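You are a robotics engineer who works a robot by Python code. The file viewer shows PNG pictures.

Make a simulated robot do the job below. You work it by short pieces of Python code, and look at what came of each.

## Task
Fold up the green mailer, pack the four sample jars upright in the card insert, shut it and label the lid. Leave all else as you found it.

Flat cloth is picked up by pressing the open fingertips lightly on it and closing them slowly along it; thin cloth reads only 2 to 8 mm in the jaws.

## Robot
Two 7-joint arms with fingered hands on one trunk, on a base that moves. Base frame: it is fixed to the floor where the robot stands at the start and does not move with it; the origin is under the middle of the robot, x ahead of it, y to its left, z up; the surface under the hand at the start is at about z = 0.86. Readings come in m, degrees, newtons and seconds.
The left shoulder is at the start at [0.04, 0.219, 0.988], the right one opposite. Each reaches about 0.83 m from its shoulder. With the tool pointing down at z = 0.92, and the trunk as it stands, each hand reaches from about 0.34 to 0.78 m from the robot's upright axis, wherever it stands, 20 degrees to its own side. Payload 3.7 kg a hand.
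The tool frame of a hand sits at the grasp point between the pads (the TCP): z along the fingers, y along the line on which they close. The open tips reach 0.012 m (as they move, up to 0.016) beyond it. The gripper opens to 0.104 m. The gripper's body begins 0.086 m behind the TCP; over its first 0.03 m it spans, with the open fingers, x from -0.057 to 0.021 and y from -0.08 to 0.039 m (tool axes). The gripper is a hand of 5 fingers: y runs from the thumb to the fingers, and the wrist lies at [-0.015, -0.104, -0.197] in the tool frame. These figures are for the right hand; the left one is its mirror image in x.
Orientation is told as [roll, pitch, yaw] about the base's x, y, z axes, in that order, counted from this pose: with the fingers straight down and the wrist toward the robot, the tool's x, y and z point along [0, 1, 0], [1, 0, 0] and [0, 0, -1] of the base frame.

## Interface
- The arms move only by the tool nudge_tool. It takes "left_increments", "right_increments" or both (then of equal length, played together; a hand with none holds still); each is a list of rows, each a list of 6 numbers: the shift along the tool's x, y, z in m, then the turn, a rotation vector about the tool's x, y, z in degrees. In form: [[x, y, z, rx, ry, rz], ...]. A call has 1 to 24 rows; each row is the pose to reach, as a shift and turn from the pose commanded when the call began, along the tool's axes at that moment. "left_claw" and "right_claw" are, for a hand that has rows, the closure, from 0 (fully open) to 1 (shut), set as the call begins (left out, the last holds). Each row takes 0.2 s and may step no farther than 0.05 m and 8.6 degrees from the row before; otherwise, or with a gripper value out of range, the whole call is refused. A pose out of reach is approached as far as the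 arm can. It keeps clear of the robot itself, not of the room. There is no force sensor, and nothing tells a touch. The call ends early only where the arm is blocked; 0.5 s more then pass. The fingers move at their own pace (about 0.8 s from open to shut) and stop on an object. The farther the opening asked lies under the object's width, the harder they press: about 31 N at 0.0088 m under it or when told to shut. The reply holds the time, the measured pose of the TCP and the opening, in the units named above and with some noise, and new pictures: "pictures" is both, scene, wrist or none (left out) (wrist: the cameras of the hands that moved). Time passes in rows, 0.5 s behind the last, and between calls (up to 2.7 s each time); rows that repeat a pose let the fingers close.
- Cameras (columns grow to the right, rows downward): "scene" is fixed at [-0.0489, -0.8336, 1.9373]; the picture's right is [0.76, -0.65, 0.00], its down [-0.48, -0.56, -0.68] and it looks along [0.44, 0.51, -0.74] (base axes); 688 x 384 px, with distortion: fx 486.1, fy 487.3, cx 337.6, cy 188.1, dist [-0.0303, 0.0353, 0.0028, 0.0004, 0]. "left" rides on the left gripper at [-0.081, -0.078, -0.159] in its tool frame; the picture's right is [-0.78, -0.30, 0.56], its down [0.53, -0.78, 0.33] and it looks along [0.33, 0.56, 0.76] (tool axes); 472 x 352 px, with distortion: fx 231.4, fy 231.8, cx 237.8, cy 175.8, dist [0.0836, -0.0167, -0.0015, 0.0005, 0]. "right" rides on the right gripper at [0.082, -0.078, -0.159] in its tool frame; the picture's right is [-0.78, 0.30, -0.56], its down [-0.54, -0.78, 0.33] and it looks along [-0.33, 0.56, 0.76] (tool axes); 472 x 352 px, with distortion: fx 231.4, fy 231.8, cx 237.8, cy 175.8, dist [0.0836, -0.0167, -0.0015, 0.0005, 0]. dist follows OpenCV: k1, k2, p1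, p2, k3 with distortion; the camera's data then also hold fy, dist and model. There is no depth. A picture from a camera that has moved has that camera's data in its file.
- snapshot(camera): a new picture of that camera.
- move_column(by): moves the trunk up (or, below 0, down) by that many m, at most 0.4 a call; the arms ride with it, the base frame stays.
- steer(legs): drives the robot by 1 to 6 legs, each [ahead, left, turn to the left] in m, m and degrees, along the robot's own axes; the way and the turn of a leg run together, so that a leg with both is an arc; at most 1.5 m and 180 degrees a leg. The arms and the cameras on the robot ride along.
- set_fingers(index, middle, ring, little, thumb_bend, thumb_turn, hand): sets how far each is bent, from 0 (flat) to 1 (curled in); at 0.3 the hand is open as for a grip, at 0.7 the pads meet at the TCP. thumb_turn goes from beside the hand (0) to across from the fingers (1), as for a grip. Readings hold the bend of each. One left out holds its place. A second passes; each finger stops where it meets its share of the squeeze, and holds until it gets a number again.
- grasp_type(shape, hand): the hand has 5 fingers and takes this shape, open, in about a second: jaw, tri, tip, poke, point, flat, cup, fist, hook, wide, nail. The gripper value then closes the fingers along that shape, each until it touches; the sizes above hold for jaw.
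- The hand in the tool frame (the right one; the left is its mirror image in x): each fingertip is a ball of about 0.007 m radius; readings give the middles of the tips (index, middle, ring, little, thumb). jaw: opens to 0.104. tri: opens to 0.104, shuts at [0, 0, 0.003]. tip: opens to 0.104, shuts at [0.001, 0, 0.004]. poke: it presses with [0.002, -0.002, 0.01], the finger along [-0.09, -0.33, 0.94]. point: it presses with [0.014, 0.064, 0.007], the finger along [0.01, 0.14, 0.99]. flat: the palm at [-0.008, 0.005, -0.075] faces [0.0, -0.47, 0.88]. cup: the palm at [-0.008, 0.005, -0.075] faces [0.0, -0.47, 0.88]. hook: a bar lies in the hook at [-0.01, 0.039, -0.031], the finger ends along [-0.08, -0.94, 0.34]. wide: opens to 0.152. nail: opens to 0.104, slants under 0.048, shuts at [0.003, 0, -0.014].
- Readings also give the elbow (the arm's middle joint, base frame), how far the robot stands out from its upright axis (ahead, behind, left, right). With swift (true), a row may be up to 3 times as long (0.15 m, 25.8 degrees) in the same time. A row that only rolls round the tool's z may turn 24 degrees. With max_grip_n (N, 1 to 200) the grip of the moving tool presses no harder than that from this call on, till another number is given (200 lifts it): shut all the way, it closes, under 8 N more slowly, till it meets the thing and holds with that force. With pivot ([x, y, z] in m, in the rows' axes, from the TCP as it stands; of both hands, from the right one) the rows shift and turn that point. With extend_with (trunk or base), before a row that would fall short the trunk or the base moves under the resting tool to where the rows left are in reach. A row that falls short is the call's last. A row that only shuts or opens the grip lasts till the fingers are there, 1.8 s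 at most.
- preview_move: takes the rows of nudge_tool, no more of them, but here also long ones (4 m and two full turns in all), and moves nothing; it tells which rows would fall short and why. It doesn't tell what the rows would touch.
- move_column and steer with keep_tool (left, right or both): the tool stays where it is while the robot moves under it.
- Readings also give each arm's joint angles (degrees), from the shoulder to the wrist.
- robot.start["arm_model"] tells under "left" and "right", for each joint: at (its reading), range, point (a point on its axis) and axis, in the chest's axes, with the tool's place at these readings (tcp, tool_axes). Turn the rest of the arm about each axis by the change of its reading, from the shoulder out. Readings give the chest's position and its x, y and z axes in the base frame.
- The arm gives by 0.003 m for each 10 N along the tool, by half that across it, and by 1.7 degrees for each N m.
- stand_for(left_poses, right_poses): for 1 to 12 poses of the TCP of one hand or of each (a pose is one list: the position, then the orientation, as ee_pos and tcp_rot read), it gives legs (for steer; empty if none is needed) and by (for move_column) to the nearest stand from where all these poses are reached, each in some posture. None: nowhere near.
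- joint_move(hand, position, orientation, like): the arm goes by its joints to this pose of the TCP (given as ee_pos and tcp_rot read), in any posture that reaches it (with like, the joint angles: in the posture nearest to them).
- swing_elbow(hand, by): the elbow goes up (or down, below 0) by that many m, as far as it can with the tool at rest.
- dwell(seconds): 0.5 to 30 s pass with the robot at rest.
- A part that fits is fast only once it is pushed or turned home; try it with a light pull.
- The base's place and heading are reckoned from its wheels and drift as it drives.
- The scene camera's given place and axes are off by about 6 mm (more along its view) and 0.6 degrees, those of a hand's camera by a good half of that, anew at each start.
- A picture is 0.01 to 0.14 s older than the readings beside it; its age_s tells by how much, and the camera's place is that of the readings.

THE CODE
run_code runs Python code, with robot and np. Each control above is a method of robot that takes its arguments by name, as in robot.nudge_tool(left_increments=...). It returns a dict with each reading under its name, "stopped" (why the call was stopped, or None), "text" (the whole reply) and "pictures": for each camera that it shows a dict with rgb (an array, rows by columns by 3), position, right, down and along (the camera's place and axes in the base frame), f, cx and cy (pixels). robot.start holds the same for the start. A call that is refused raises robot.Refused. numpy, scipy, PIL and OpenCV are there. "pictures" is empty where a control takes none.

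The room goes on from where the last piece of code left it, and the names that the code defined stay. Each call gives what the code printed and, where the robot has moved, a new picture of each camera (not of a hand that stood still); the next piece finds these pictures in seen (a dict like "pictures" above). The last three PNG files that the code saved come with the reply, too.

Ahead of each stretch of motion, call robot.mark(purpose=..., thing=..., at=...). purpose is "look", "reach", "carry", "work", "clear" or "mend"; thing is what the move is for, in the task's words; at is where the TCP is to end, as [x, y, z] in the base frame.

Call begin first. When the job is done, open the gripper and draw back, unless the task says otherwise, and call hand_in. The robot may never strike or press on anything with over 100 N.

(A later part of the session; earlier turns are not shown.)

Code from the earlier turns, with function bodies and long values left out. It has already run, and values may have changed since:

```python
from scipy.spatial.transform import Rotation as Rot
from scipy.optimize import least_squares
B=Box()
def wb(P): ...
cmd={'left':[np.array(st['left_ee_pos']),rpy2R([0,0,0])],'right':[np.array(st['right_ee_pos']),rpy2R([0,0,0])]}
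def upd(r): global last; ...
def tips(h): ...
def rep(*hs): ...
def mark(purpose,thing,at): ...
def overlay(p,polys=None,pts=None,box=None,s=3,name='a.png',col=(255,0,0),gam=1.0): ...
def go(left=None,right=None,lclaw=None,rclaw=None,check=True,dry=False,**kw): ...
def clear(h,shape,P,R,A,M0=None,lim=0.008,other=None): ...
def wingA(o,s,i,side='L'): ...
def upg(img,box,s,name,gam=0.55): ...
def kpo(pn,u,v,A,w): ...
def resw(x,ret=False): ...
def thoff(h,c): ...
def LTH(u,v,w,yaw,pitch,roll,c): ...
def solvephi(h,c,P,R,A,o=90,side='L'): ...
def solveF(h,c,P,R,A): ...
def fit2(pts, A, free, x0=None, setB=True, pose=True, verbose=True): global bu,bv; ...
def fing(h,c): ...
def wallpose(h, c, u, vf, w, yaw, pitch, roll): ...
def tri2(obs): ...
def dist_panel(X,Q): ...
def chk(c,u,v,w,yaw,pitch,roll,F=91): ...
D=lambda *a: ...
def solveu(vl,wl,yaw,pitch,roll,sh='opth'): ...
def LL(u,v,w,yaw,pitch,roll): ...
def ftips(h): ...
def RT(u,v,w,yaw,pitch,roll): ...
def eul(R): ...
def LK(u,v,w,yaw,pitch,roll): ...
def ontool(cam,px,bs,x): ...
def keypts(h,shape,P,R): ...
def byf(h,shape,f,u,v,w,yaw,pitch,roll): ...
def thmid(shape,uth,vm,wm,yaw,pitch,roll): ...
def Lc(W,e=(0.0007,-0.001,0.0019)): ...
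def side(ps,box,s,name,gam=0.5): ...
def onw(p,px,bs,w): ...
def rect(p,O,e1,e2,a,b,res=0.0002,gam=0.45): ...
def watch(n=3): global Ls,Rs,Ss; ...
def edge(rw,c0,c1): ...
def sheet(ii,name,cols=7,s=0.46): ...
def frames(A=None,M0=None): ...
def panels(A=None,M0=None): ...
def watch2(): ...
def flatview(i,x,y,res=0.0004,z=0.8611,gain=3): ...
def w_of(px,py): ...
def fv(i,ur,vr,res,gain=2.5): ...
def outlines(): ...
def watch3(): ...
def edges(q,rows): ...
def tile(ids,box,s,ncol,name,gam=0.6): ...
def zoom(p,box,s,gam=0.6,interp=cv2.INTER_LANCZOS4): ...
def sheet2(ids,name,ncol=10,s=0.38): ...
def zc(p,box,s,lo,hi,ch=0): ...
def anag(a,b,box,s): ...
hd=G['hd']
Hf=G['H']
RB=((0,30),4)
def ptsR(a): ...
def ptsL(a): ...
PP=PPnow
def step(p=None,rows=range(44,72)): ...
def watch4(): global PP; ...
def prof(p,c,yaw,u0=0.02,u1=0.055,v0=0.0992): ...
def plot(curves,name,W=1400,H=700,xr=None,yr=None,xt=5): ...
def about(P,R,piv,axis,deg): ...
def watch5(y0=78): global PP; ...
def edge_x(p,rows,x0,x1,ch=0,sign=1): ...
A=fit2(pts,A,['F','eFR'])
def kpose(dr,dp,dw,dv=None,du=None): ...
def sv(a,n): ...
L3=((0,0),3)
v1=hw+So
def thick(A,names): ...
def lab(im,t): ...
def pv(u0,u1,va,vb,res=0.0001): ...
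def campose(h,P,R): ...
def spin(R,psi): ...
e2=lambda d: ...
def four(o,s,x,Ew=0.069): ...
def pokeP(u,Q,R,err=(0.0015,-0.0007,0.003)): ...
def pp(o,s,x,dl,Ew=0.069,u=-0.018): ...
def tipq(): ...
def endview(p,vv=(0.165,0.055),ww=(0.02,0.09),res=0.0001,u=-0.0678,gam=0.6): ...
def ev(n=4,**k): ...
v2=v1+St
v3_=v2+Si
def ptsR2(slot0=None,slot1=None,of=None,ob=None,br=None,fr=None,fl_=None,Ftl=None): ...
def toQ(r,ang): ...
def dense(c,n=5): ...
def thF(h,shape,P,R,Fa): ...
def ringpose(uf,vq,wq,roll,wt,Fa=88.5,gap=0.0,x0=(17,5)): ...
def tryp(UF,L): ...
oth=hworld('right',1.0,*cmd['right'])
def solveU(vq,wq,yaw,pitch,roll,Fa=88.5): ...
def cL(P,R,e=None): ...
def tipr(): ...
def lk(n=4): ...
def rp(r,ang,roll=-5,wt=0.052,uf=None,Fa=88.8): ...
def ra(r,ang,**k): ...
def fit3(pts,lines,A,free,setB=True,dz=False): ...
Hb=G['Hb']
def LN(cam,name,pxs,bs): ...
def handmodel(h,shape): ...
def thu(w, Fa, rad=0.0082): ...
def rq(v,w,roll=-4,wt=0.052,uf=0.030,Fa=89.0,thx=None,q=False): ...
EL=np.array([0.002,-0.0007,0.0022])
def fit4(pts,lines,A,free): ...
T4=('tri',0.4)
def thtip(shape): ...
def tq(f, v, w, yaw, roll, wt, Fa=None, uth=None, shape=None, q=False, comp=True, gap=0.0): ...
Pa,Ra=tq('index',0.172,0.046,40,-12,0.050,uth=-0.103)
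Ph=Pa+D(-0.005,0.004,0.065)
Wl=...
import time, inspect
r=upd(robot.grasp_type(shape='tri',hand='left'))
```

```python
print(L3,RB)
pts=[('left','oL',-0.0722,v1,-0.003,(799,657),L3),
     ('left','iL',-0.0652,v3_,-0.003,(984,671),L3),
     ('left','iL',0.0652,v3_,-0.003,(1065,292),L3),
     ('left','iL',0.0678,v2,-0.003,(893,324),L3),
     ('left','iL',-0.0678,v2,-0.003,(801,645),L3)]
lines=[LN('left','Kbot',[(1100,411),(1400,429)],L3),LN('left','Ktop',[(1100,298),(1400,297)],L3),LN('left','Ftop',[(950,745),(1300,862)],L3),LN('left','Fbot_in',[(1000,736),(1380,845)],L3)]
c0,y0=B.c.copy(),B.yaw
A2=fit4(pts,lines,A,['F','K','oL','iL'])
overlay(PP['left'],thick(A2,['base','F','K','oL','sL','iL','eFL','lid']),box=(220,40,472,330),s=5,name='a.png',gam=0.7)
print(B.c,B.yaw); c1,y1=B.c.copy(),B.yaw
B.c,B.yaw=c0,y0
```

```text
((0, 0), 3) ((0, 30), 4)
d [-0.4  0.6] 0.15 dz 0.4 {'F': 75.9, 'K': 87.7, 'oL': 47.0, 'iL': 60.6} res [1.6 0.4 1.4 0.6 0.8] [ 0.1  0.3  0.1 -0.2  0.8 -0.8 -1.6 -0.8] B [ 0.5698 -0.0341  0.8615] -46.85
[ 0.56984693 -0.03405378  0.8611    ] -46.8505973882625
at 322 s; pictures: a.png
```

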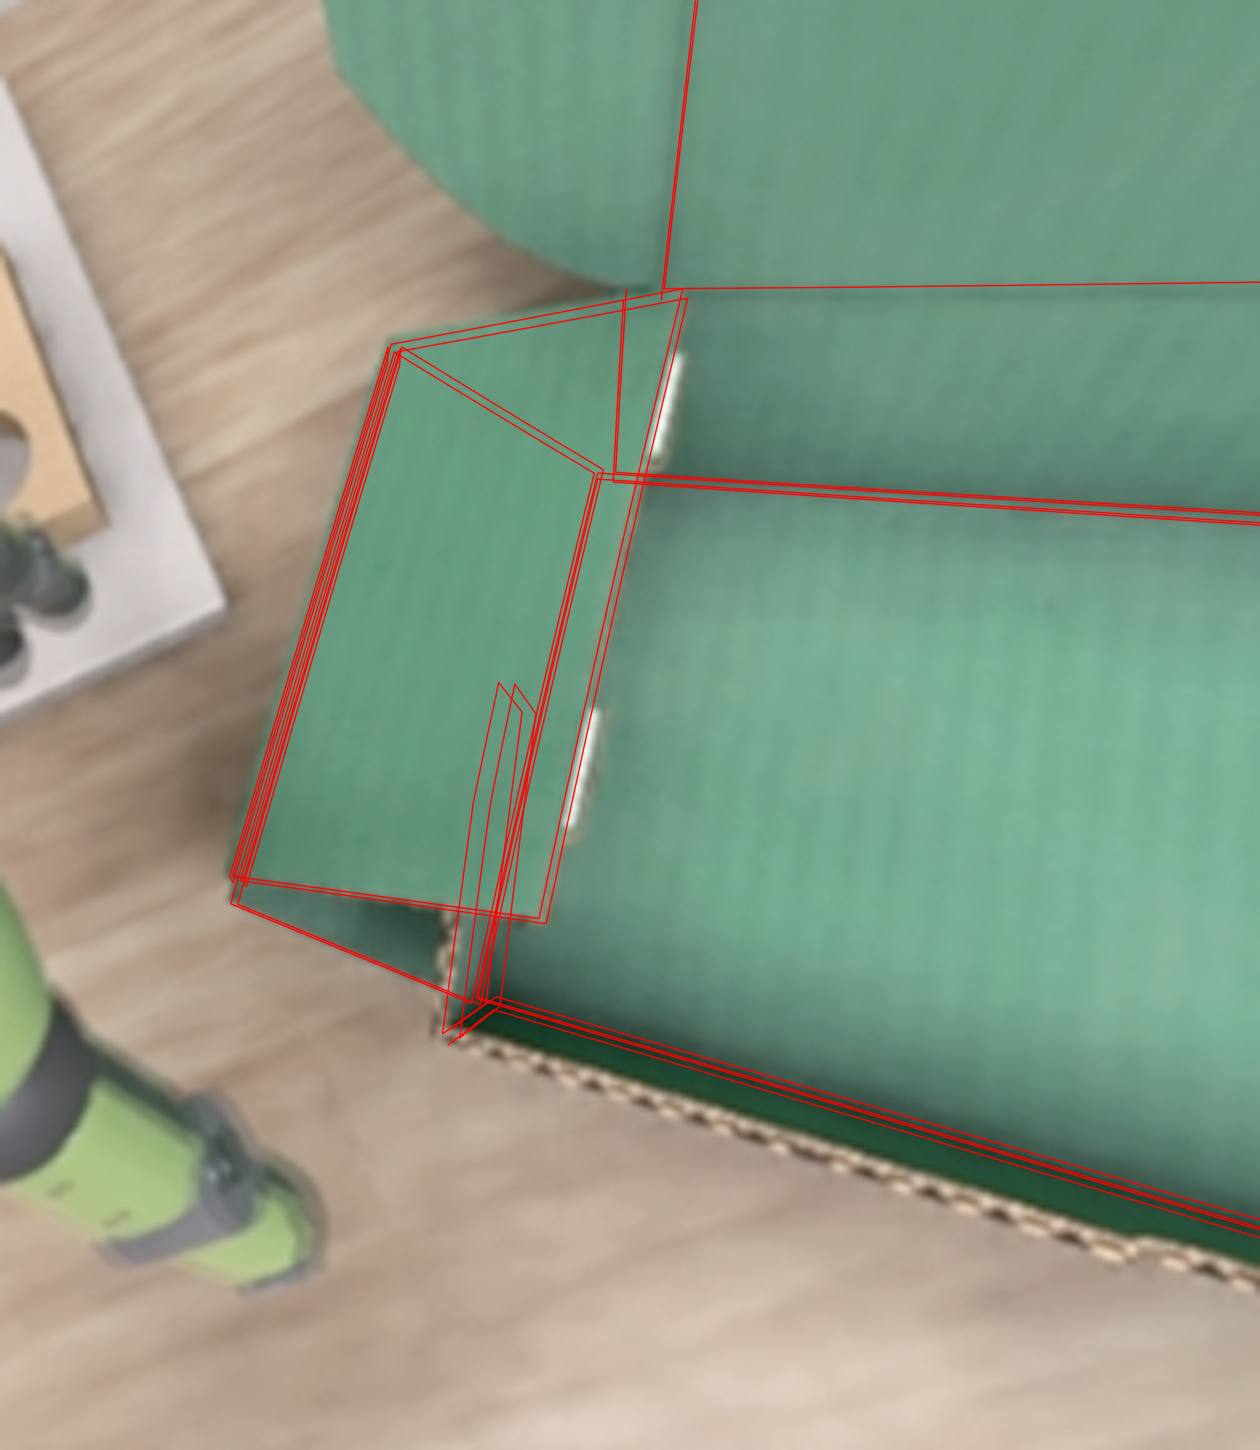

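```python
print(keypts('left',T4,Pa+D(*EL),Ra), EL)
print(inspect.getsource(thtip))
print(handmodel('left',T4)['thumb'][-1],handmodel('left',T4)['index'][-1],handmodel('left',T4)['middle'][-1])
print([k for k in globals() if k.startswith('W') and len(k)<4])
for o in (47,50,60,70,78,88,90):
    fr=frames(dict(A,oL=o)); X=(fr['oL']@np.array([0,v1,-0.003,1]))[:3]; print(o,np.round(wb(X),4), np.round(wb((fr['oL']@np.array([0,v1-0.007,-0.003-0.0075,1]))[:3]),4))
```

```text
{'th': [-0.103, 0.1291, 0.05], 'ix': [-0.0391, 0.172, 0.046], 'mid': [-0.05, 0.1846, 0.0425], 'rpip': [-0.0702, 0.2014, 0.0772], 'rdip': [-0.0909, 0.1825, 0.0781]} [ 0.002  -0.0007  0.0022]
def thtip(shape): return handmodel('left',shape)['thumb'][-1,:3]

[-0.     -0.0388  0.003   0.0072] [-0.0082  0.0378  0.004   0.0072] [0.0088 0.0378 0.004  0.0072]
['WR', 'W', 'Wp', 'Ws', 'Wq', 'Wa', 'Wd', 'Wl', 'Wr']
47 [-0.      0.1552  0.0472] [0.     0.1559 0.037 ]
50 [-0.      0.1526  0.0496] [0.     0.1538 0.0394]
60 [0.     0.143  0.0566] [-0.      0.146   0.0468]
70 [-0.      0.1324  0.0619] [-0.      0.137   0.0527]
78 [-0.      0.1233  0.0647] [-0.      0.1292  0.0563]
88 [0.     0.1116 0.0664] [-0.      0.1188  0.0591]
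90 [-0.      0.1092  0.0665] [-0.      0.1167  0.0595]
at 322 s; pictures: none, as the robot has not moved
```

```python
def show_cl(PR,A_,lim=0.004,shape=None,other=None):
    P,R=PR; print('   ',clear('left',shape or T4,P+D(*EL),R,A_,lim=lim,other=other))
Aw=dict(A,F=75,K=88,sL=52,iL=56)
S1=[]
for (v,w,o) in ((0.161,0.044,50),(0.151,0.0505,60),(0.1405,0.0555,70)):
    PR=tq('index',v,w,40,-12,0.050,uth=-0.101); S1.append(PR); show_cl(PR,dict(Aw,oL=o))
S2=[]
for (v,w,o,yaw,Fa) in ((0.1315,0.058,78,33,88.5),(0.1255,0.059,83,28,88.5),(0.1195,0.0595,88,23,88.5)):
    PR=tq('index',v,w,yaw,-12,0.052,Fa=Fa); S2.append(PR); show_cl(PR,dict(Aw,oL=o,F=Fa))
go(left=[(Pa,Ra)]+[(*p,2) for p in S1+S2],dry=True);
```

```text
pitch -5.0 th [-0.101  0.118  0.05 ] ix [-0.0372  0.161   0.044 ] mid [-0.0481  0.1735  0.0405] 
    [(3, 'index10', 'oL'), (3, 'index10', 'sL')]
pitch -0.2 th [-0.101  0.108  0.05 ] ix [-0.037   0.151   0.0505] mid [-0.0477  0.1637  0.047 ] 
    [(2, 'index10', 'oL'), (2, 'index10', 'sL')]
pitch 3.6 th [-0.101  0.098  0.05 ] ix [-0.0372  0.1405  0.0555] mid [-0.0477  0.1534  0.052 ] 
    [(2, 'index10', 'oL'), (2, 'index10', 'sL')]
pitch 3.9 th [-0.082  0.097  0.052] ix [-0.0132  0.1315  0.058 ] mid [-0.022   0.1456  0.0545] contact w 0.052
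    [(1, 'thumb15', 'F'), (2, 'index10', 'sL'), (2, 'index11', 'oL'), (3, 'thumb15', 'eFL')]
pitch 4.7 th [-0.082  0.097  0.052] ix [-0.0105  0.1255  0.059 ] mid [-0.018   0.1403  0.0555] contact w 0.052
    [(1, 'thumb15', 'F'), (2, 'index10', 'sL'), (2, 'index11', 'oL'), (3, 'thumb15', 'eFL')]
pitch 5.1 th [-0.082  0.097  0.052] ix [-0.0083  0.1195  0.0595] mid [-0.0145  0.1349  0.056 ] contact w 0.052
    [(1, 'index11', 'oL'), (1, 'thumb15', 'F'), (2, 'index10', 'sL'), (3, 'thumb15', 'eFL')]
14 rows every row is in reach
left fingertips at the last pose, as now bent (base frame): [[0.671, 0.044, 0.924], [0.677, 0.06, 0.919], [0.625, 0.114, 0.967], [0.628, 0.126, 0.972], [0.566, 0.1, 0.913]]
at 322 s; pictures: scene
```

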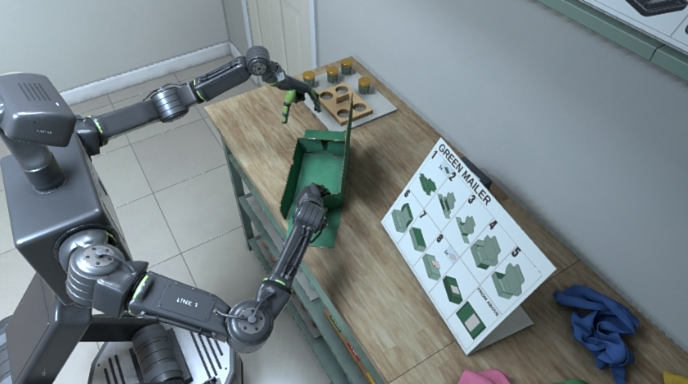

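```python
mark('work','left side wall of the green mailer',S2[-1][0])
go(left=[(Pa,Ra,3)]+[(*p,2) for p in S1+S2],lclaw=0.4)
print(tips('left'))
lk(3)
```

```text
left tcp [0.6207 0.0773 0.9184] box [-0.0475  0.1132  0.0573] err mm [ 1.1 -0.3  1.1] deg [0.1 0.  0. ] gap 0.0655 bend [0.46, 0.46, 0.95, 0.96, 0.44, 0.99] q [ 68  18 -45  61  51 -66  17]
[[0.65175046 0.05303968 0.91972517]
 [0.66012749 0.06868028 0.91650694]
 [0.62546456 0.11508137 0.9664438 ]
 [0.62897909 0.12631498 0.97041546]
 [0.58420403 0.09252224 0.91137662]]
at 326 s; pictures: scene, left, a.png, b.png, c.png
```

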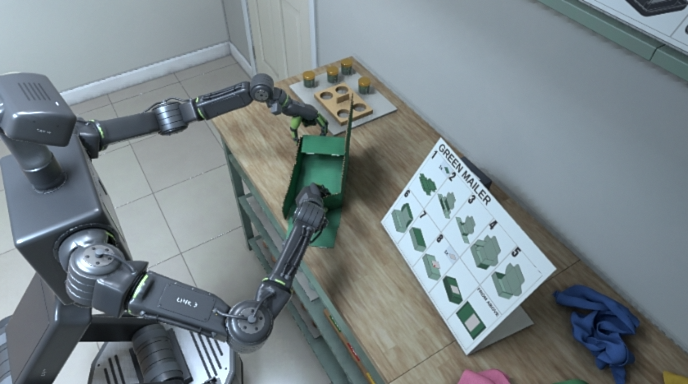

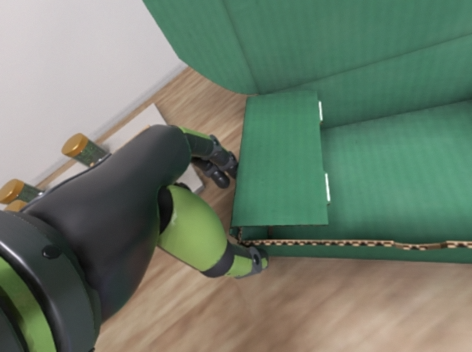

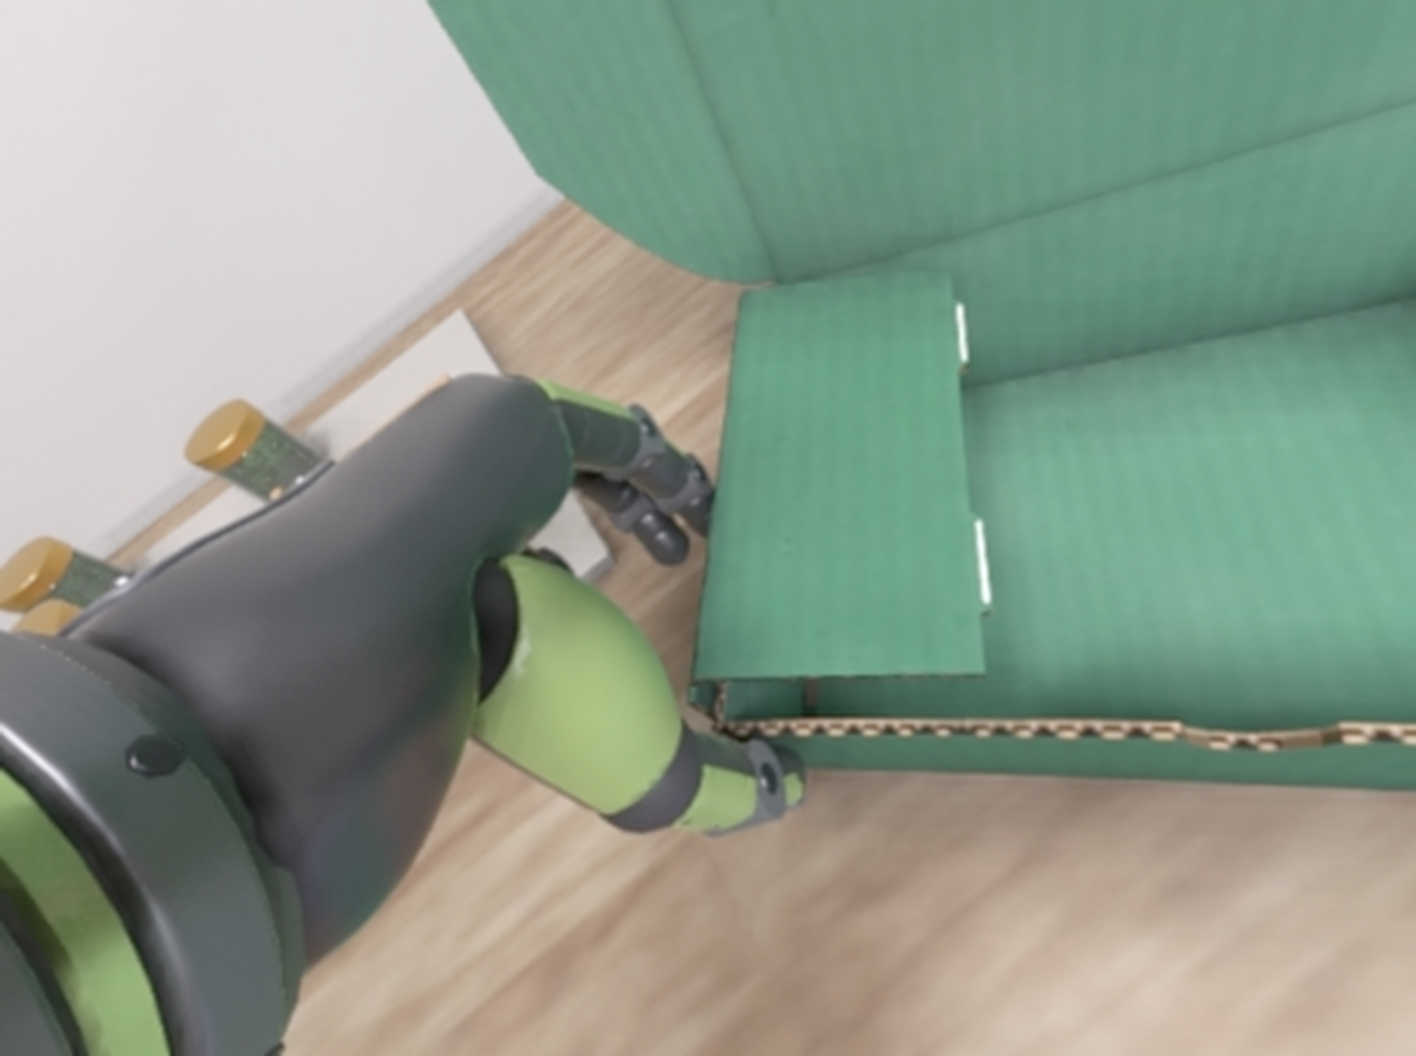

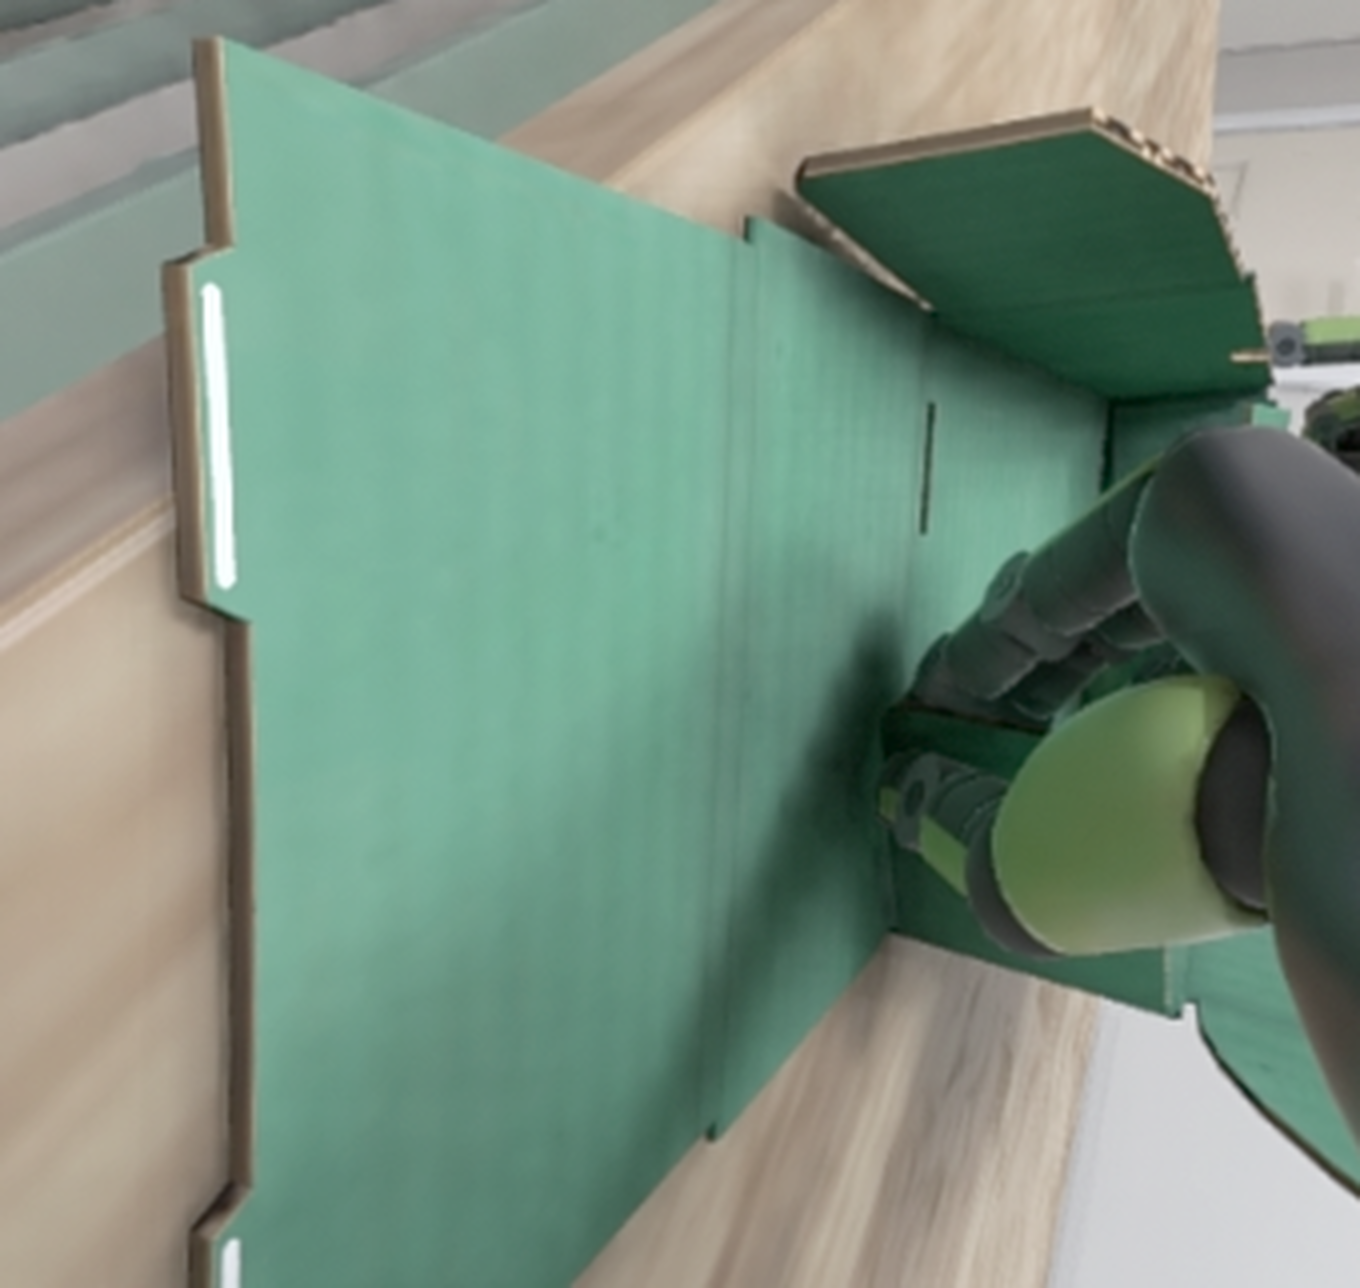

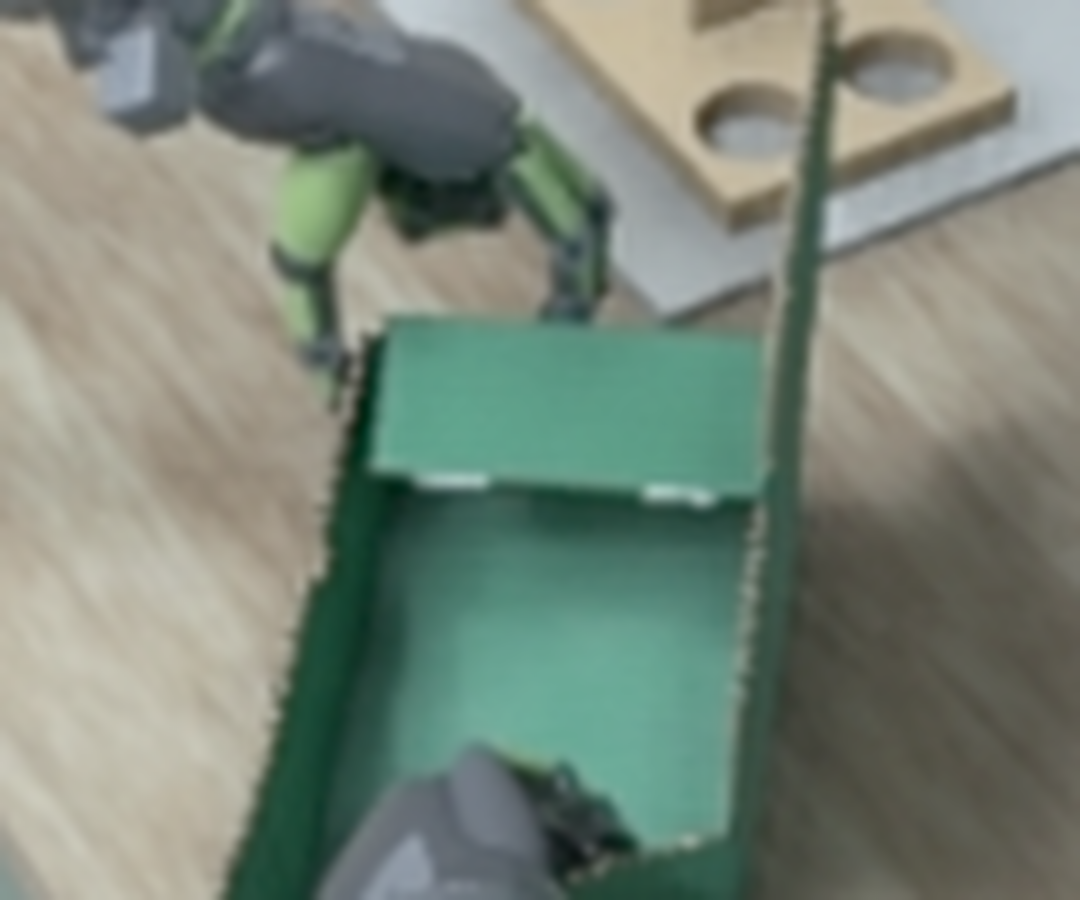

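```python
sv(zoom(PP['left'],(215,195,345,275),10,0.6),'b.png')
pts=[('left','oL',-0.0722,v1,-0.003,(691,692),L3),
     ('left','iL',-0.0652,v3_,-0.003,(984,672),L3),
     ('left','iL',0.0652,v3_,-0.003,(948,273),L3),
     ('left','iL',0.0678,v2,-0.003,(743,293),L3),
     ('left','iL',-0.0678,v2,-0.003,(699,678),L3)]
lines=[LN('left','Kbot',[(1000,380),(1400,301)],L3),LN('left','Ktop',[(950,240),(1400,104)],L3),LN('left','Ftop',[(800,728),(1150,730),(1400,733)],L3),LN('left','Fbot_out',[(900,770),(1380,789)],L3)]
c0,y0=B.c.copy(),B.yaw
A2=fit4(pts,lines,dict(A,oL=85,F=85),['F','K','oL','iL'])
overlay(PP['left'],thick(A2,['base','F','K','oL','sL','iL','eFL','lid']),box=(210,40,472,290),s=5,name='a.png',gam=0.7)
print(B.c,B.yaw); c1,y1=B.c.copy(),B.yaw
B.c,B.yaw=c0,y0
print([np.round(wb(t),4) for t in tips('left')])
```

```text
d [-7.3 -8.4] -0.26 dz 3.9 {'F': 83.0, 'K': 89.4, 'oL': 76.4, 'iL': 61.9} res [3.7 0.3 0.5 0.9 0.7] [ 0.3 -0.6  0.1 -0.1  0.  -0.   0.  -0.4 -0.7] B [ 0.563 -0.043  0.865] -47.25
[ 0.56297849 -0.04303854  0.8611    ] -47.254988674689386
[array([-0.0086,  0.1194,  0.0586]), array([-0.0143,  0.1362,  0.0554]), array([-0.0719,  0.1425,  0.1053]), array([-0.0777,  0.1527,  0.1093]), array([-0.0835,  0.0969,  0.0503])]
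at 326 s; pictures: b.png, a.png
```

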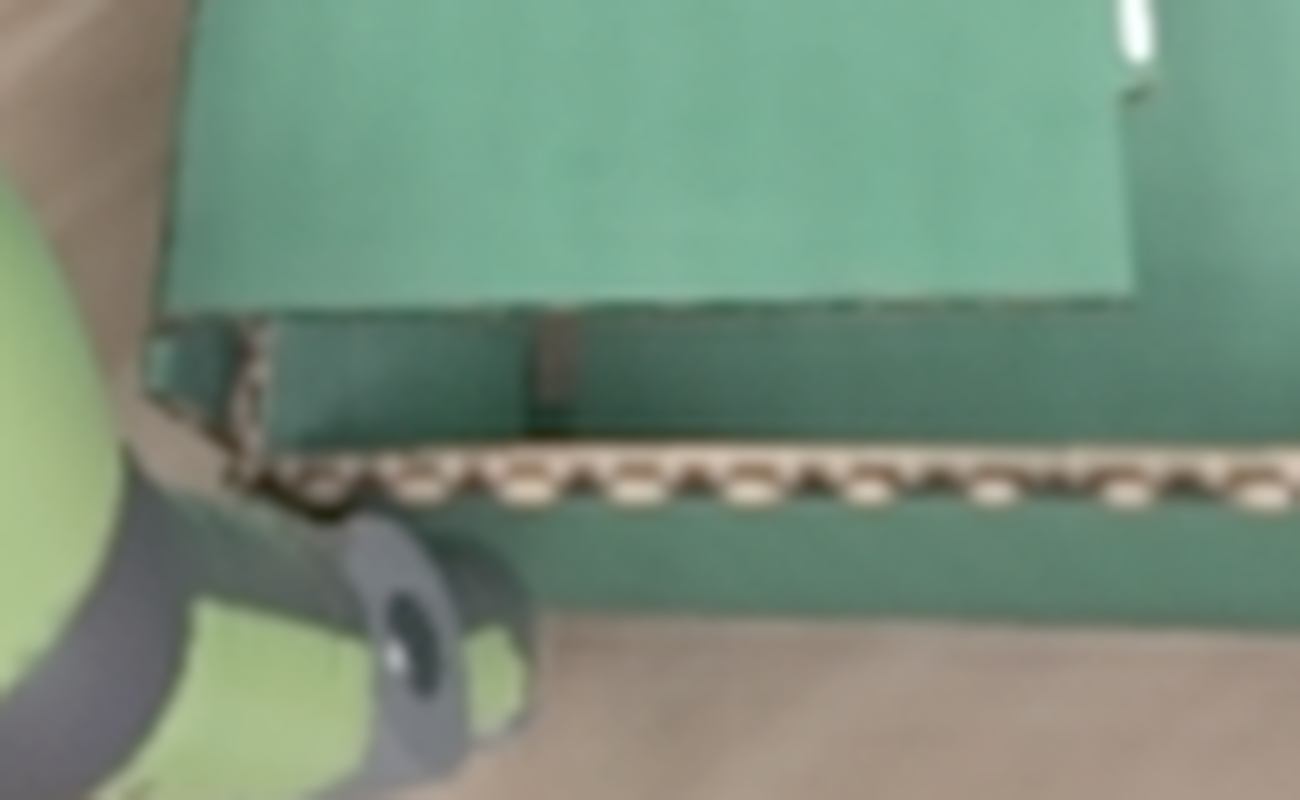

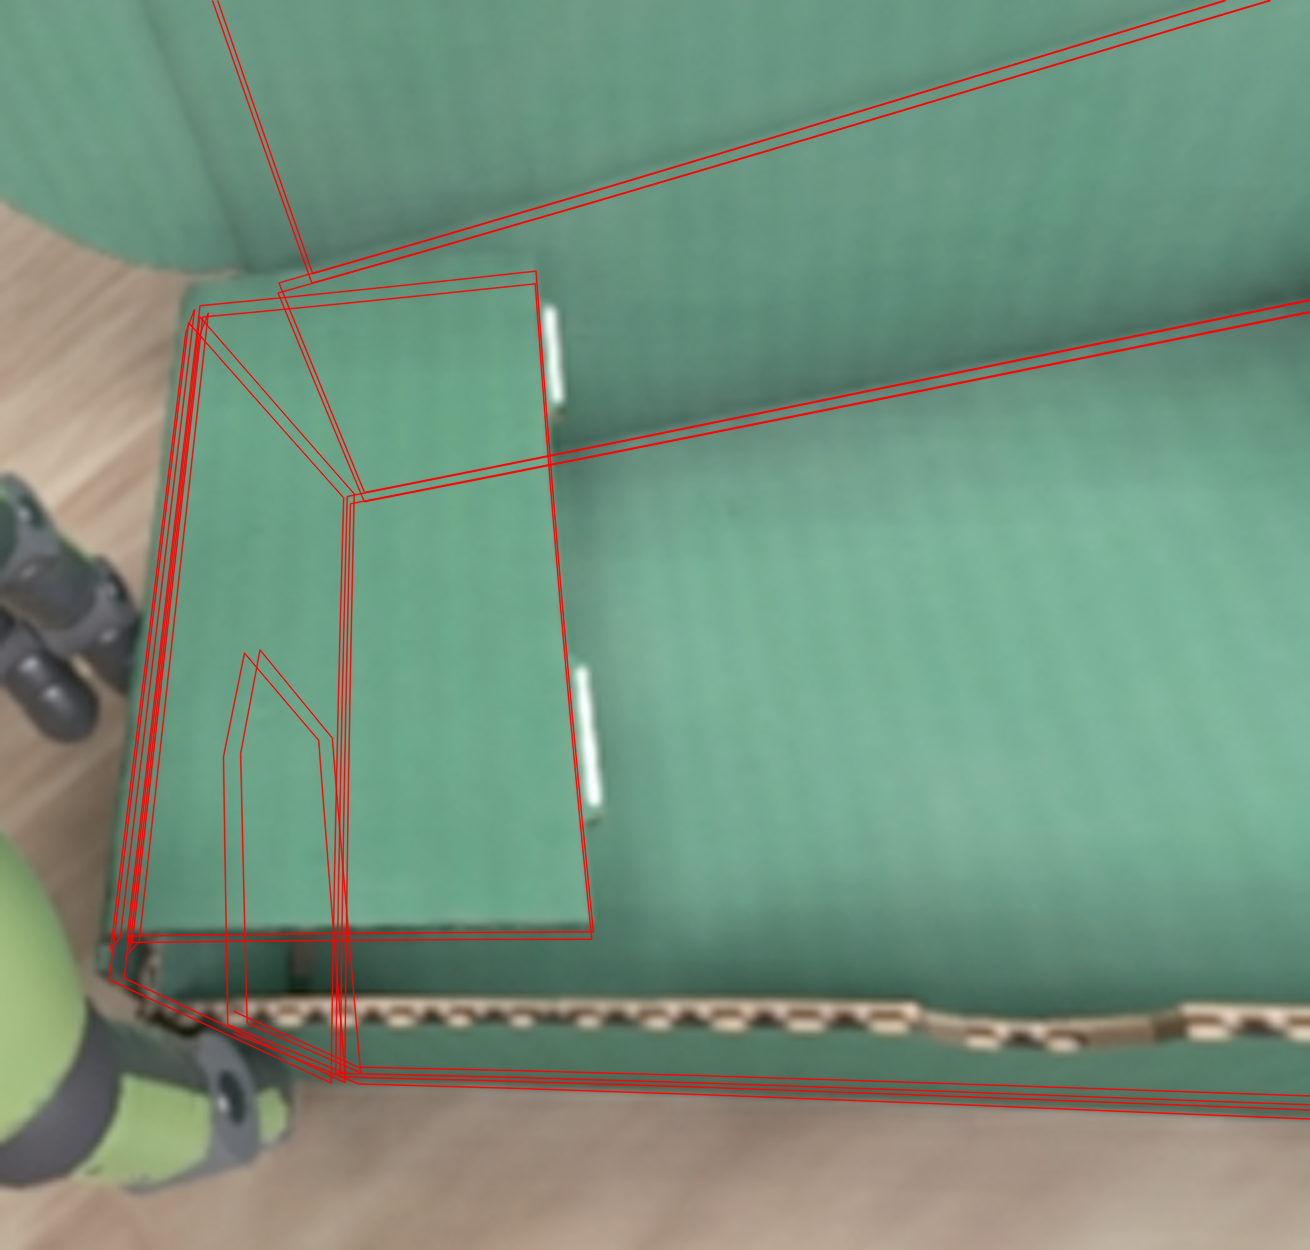

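```python
Z10=((215,195),10)
pts=[('left','oL',-0.0722,v1,-0.0015,(160,370),Z10),
     ('left','iL',-0.0652,v3_,-0.003,(1133,290),Z10),
     ('left','iL',0.0652,v3_,-0.003,(948,273),L3),
     ('left','iL',0.0678,v2,-0.003,(743,293),L3),
     ('left','iL',-0.0678,v2,-0.003,(168,308),Z10),
     ('left','F',-hd-Hf,0.1037,-0.0015,(250,472),Z10),
     ('left','lid',hd+Hb,0.0965,0,(778,283),L3),
     ('left','F',-hd-Hf,0.011,-0.0015,(1180,730),L3),
     ('left','F',-hd-Hf,-0.011,-0.0015,(1340,732),L3)]
A2=fit4(pts,lines,dict(A,oL=85,F=85),['F','K','oL','sL','iL'])
c1,y1=B.c.copy(),B.yaw
B.c,B.yaw=c0,y0
print(wb(c1))
```

```text
d [ 0.8 -0.5] -0.26 dz 3.8 {'F': 83.4, 'K': 88.2, 'oL': 86.5, 'sL': 38.1, 'iL': 66.9} res [2.  0.8 0.5 0.8 0.9 0.7 1.9 0.4 0.1] [ 0.5 -0.4 -0.4 -0.6 -0.1 -0.1 -0.1 -0.1 -0.3] B [ 0.5711 -0.0351  0.8649] -47.26
[0.00087671 0.00027423 0.        ]
at 326 s; pictures: none, as the robot has not moved
```

```python
g=-0.004
S3=[]
for (f,v,w,yaw,roll,wt) in (('index',0.119,0.0605,20,-12,0.052),
                            ('index',0.1135,0.0725,14,-12,0.054),('index',0.106,0.077,10,-17,0.054),('index',0.098,0.0765,8,-22,0.054),
                            ('middle',0.112,0.074,8,0,0.054),('middle',0.107,0.0775,8,18,0.054),('middle',0.100,0.0775,8,30,0.054),
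                            ('middle',0.088,0.068,8,32,0.052),('middle',0.076,0.050,8,33,0.050),('middle',0.074,0.034,8,33,0.048)):
    PR=tq(f,v,w,yaw,roll,wt,Fa=88.5,gap=g); S3.append(PR); show_cl(PR,dict(Aw,oL=88,F=88.5,sL=80,iL=80),other=oth('right') if False else None)
D_=go(left=S3,dry=True); print(len(D_['left']))
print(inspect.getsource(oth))
```

```text
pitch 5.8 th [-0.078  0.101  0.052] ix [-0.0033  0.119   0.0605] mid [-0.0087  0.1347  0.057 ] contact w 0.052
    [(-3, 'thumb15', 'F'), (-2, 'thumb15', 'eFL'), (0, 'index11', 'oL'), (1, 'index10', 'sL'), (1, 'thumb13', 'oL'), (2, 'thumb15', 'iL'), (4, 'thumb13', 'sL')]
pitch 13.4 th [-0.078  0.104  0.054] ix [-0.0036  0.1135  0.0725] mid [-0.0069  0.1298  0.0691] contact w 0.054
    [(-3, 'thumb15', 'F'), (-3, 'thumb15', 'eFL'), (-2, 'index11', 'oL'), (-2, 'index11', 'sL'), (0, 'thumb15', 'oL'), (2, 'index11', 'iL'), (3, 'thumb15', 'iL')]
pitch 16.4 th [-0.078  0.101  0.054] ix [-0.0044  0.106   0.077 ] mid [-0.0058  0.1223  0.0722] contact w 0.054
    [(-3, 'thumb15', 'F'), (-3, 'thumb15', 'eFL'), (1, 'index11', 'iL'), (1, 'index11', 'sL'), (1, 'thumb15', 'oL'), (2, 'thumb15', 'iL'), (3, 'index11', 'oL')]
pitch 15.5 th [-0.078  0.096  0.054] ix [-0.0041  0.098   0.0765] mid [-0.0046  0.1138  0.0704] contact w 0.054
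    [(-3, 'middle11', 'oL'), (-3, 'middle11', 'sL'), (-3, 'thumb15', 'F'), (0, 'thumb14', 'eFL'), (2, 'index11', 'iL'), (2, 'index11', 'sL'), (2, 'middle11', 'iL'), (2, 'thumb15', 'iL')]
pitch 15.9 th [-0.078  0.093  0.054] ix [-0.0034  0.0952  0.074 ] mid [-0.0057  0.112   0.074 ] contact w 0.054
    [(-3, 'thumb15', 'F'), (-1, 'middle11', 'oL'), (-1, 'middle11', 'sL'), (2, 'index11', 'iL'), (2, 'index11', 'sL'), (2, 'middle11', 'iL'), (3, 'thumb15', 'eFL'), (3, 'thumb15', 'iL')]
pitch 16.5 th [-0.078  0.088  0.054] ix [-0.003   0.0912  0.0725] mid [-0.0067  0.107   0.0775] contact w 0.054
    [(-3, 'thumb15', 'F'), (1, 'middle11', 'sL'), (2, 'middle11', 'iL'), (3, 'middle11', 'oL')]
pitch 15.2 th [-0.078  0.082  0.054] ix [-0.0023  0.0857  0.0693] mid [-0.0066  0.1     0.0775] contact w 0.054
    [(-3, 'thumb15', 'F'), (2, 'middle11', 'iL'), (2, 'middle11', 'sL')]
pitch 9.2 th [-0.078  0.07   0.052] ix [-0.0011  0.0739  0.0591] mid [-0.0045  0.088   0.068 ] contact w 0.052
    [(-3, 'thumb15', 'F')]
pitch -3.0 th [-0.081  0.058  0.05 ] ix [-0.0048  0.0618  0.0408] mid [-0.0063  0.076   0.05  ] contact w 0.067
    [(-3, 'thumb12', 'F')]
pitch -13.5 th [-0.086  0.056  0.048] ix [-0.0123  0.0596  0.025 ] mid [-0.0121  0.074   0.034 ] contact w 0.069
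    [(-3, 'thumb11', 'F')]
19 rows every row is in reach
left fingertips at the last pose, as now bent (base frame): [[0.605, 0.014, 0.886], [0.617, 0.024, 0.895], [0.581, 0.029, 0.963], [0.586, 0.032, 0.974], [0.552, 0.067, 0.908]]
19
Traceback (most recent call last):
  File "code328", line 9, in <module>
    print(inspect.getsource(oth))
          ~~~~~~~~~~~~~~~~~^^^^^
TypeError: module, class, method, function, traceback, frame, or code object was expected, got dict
at 326 s; pictures: scene
```

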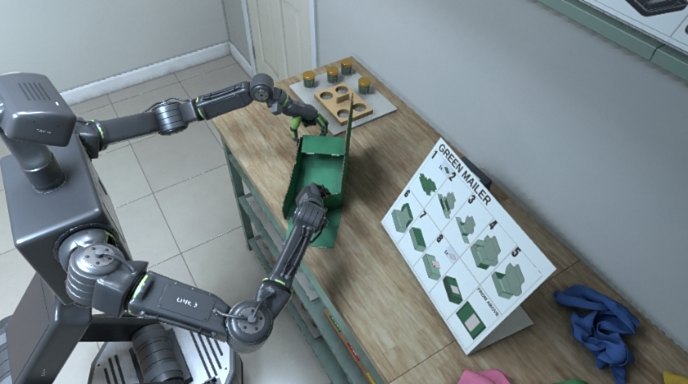

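```python
S3=[]
for (f,v,w,yaw,roll,wt,g) in (('index',0.119,0.0605,23,-12,0.052,-0.004),
                            ('index',0.1135,0.0725,20,-12,0.054,-0.004),('index',0.106,0.077,14,-17,0.054,-0.004),('index',0.098,0.0765,9,-22,0.054,-0.004),
                            ('middle',0.112,0.074,8,0,0.054,-0.004),('middle',0.107,0.0775,8,18,0.054,-0.004),('middle',0.100,0.0775,8,30,0.054,-0.004),
                            ('middle',0.088,0.068,8,32,0.052,-0.004),('middle',0.076,0.050,8,33,0.050,-0.0035),('middle',0.074,0.034,8,33,0.048,-0.003)):
    PR=tq(f,v,w,yaw,roll,wt,Fa=88.5,gap=g); S3.append(PR)
mark('work','inner left wall of the green mailer',S3[-1][0])
go(left=S3)
print([np.round(wb(t),4) for t in tips('left')])
lk(3)
```

```text
pitch 5.8 th [-0.078  0.097  0.052] ix [-0.0044  0.119   0.0605] mid [-0.0106  0.1344  0.057 ] contact w 0.052
pitch 13.4 th [-0.078  0.096  0.054] ix [-0.0051  0.1135  0.0725] mid [-0.01    0.1294  0.0691] contact w 0.054
pitch 16.4 th [-0.078  0.096  0.054] ix [-0.0049  0.106   0.077 ] mid [-0.0075  0.1221  0.0722] contact w 0.054
pitch 15.5 th [-0.078  0.094  0.054] ix [-0.0042  0.098   0.0765] mid [-0.0049  0.1138  0.0704] contact w 0.054
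pitch 15.9 th [-0.078  0.093  0.054] ix [-0.0034  0.0952  0.074 ] mid [-0.0057  0.112   0.074 ] contact w 0.054
pitch 16.5 th [-0.078  0.088  0.054] ix [-0.003   0.0912  0.0725] mid [-0.0067  0.107   0.0775] contact w 0.054
pitch 15.2 th [-0.078  0.082  0.054] ix [-0.0023  0.0857  0.0693] mid [-0.0066  0.1     0.0775] contact w 0.054
pitch 9.2 th [-0.078  0.07   0.052] ix [-0.0011  0.0739  0.0591] mid [-0.0045  0.088   0.068 ] contact w 0.052
pitch -3.0 th [-0.082  0.058  0.05 ] ix [-0.0053  0.0618  0.0408] mid [-0.0068  0.076   0.05  ] contact w 0.069
pitch -13.5 th [-0.087  0.056  0.048] ix [-0.0134  0.0596  0.025 ] mid [-0.0133  0.074   0.034 ] contact w 0.070
STOPPED: stopped in row 20 (left hand): the arm was blocked; the commanded pose is now the measured one
clock: 330.3
left_ee_pos: [0.6079, 0.0592, 0.9364]
left_tcp_rot: [34.6, 1.6, -32.8]
left_finger_gap: 0.0604
left_shape: tri
left_bend: [0.49, 0.46, 0.95, 0.96, 0.46, 1.0]
left_fingertips: [[-0.0113, 0.0342, 0.0035], [0.0091, 0.0392, 0.0036], [0.0247, -0.0066, -0.0553], [0.036, -0.0083, -0.0607], [0.0, -0.0388, 0.0033]]
left_joint angles: [74.7, 7.0, -62.2, 63.6, 21.8, -82.3, 11.1]
left_elbow: [0.3097, 0.2669, 1.041]
right_ee_pos: [0.4917, -0.151, 0.8768]
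right_tcp_rot: [-42.2, 0.7, 87.1]
right_finger_gap: 0.0002
right_shape: jaw
right_bend: [0.69, 0.71, 0.71, 0.71, 0.7, 1.0]
right_fingertips: [[0.0051, 0.007, 0.0042], [-0.0108, 0.0034, 0.0013], [-0.0271, 0.0023, -0.0001], [-0.0435, 0.0038, -0.0115], [0.0042, -0.0051, 0.0019]]
right_joint angles: [64.4, 44.8, -67.0, 89.5, 89.3, -43.0, -78.7]
right_elbow: [0.1023, -0.3765, 1.0196]
left joints allow a turn about the tool's z of: [50.0, -70.0]
trunk travel left (down, up): [-0.355, 0.116]
robot x, y, heading: [-0.0768, 0.0901, -10.0]
stands out: [0.743, 0.371, 0.318, 0.506]
chest position: [-0.0754, 0.0909, 1.118]
chest axes: [[0.9846, -0.1751, -0.0009], [0.1751, 0.9846, 0.0002], [0.0009, -0.0004, 1.0]]
stopped in row 20 (left hand): the arm was blocked; the commanded pose is now the measured one
left tcp [0.6079 0.0592 0.9364] box [-0.043   0.0915  0.0753] err mm [0. 0. 0.] deg [0. 0. 0.] gap 0.0604 bend [0.49, 0.46, 0.95, 0.96, 0.46, 1.0] q [ 75   7 -62  64  22 -82  11]
Traceback (most recent call last):
  File "code329", line 8, in <module>
    go(left=S3)
    ~~^^^^^^^^^
  File "code13", line 43, in go
    print(r['text']);sync(*D);rep(*D);raise RuntimeError('stopped')
                                      ^^^^^^^^^^^^^^^^^^^^^^^^^^^^^
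RuntimeError: stopped
at 330 s; pictures: scene, right, left
```

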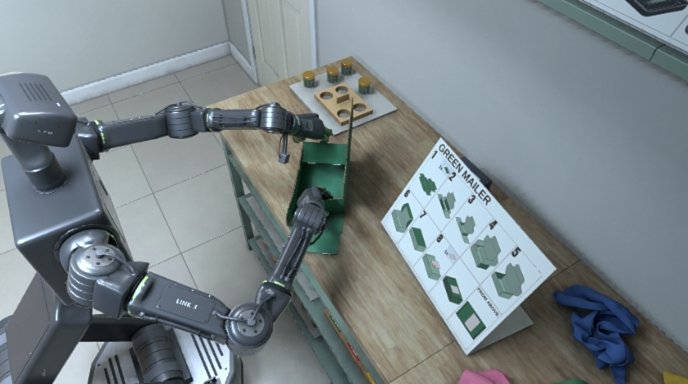

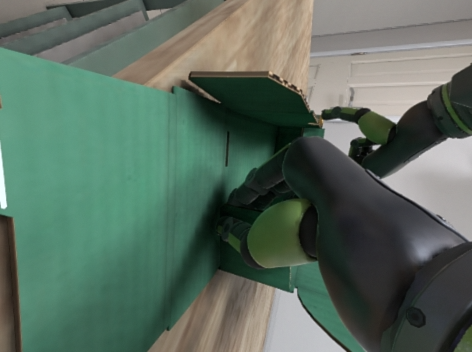

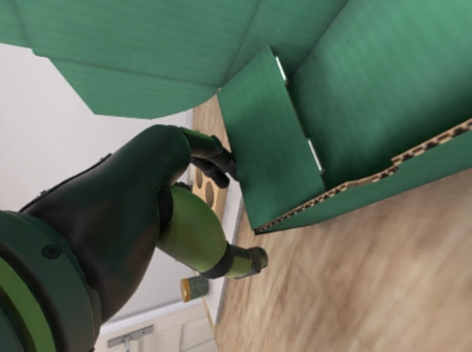

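```python
rep()
print([np.round(wb(t),4) for t in tips('left')])
lk(3)
```

```text
left tcp [0.6079 0.0592 0.9364] box [-0.043   0.0915  0.0753] err mm [0. 0. 0.] deg [0. 0. 0.] gap 0.0604 bend [0.49, 0.46, 0.95, 0.96, 0.46, 1.0] q [ 75   7 -62  64  22 -82  11]
right tcp [ 0.4917 -0.151   0.8768] box [ 0.0315 -0.1368  0.0157] err mm [  7.5 -10.6  11.1] deg [-0.4 -0.6 -1.1] gap 0.0002 bend [0.69, 0.71, 0.71, 0.71, 0.7, 1.0] q [ 64  45 -67  90  89 -43 -79]
[array([-0.0083,  0.0928,  0.0651]), array([-0.0073,  0.1104,  0.0764]), array([-0.045 ,  0.0796,  0.135 ]), array([-0.0479,  0.0853,  0.1459]), array([-0.0811,  0.0838,  0.0737])]
at 330 s; pictures: a.png, b.png, c.png
```

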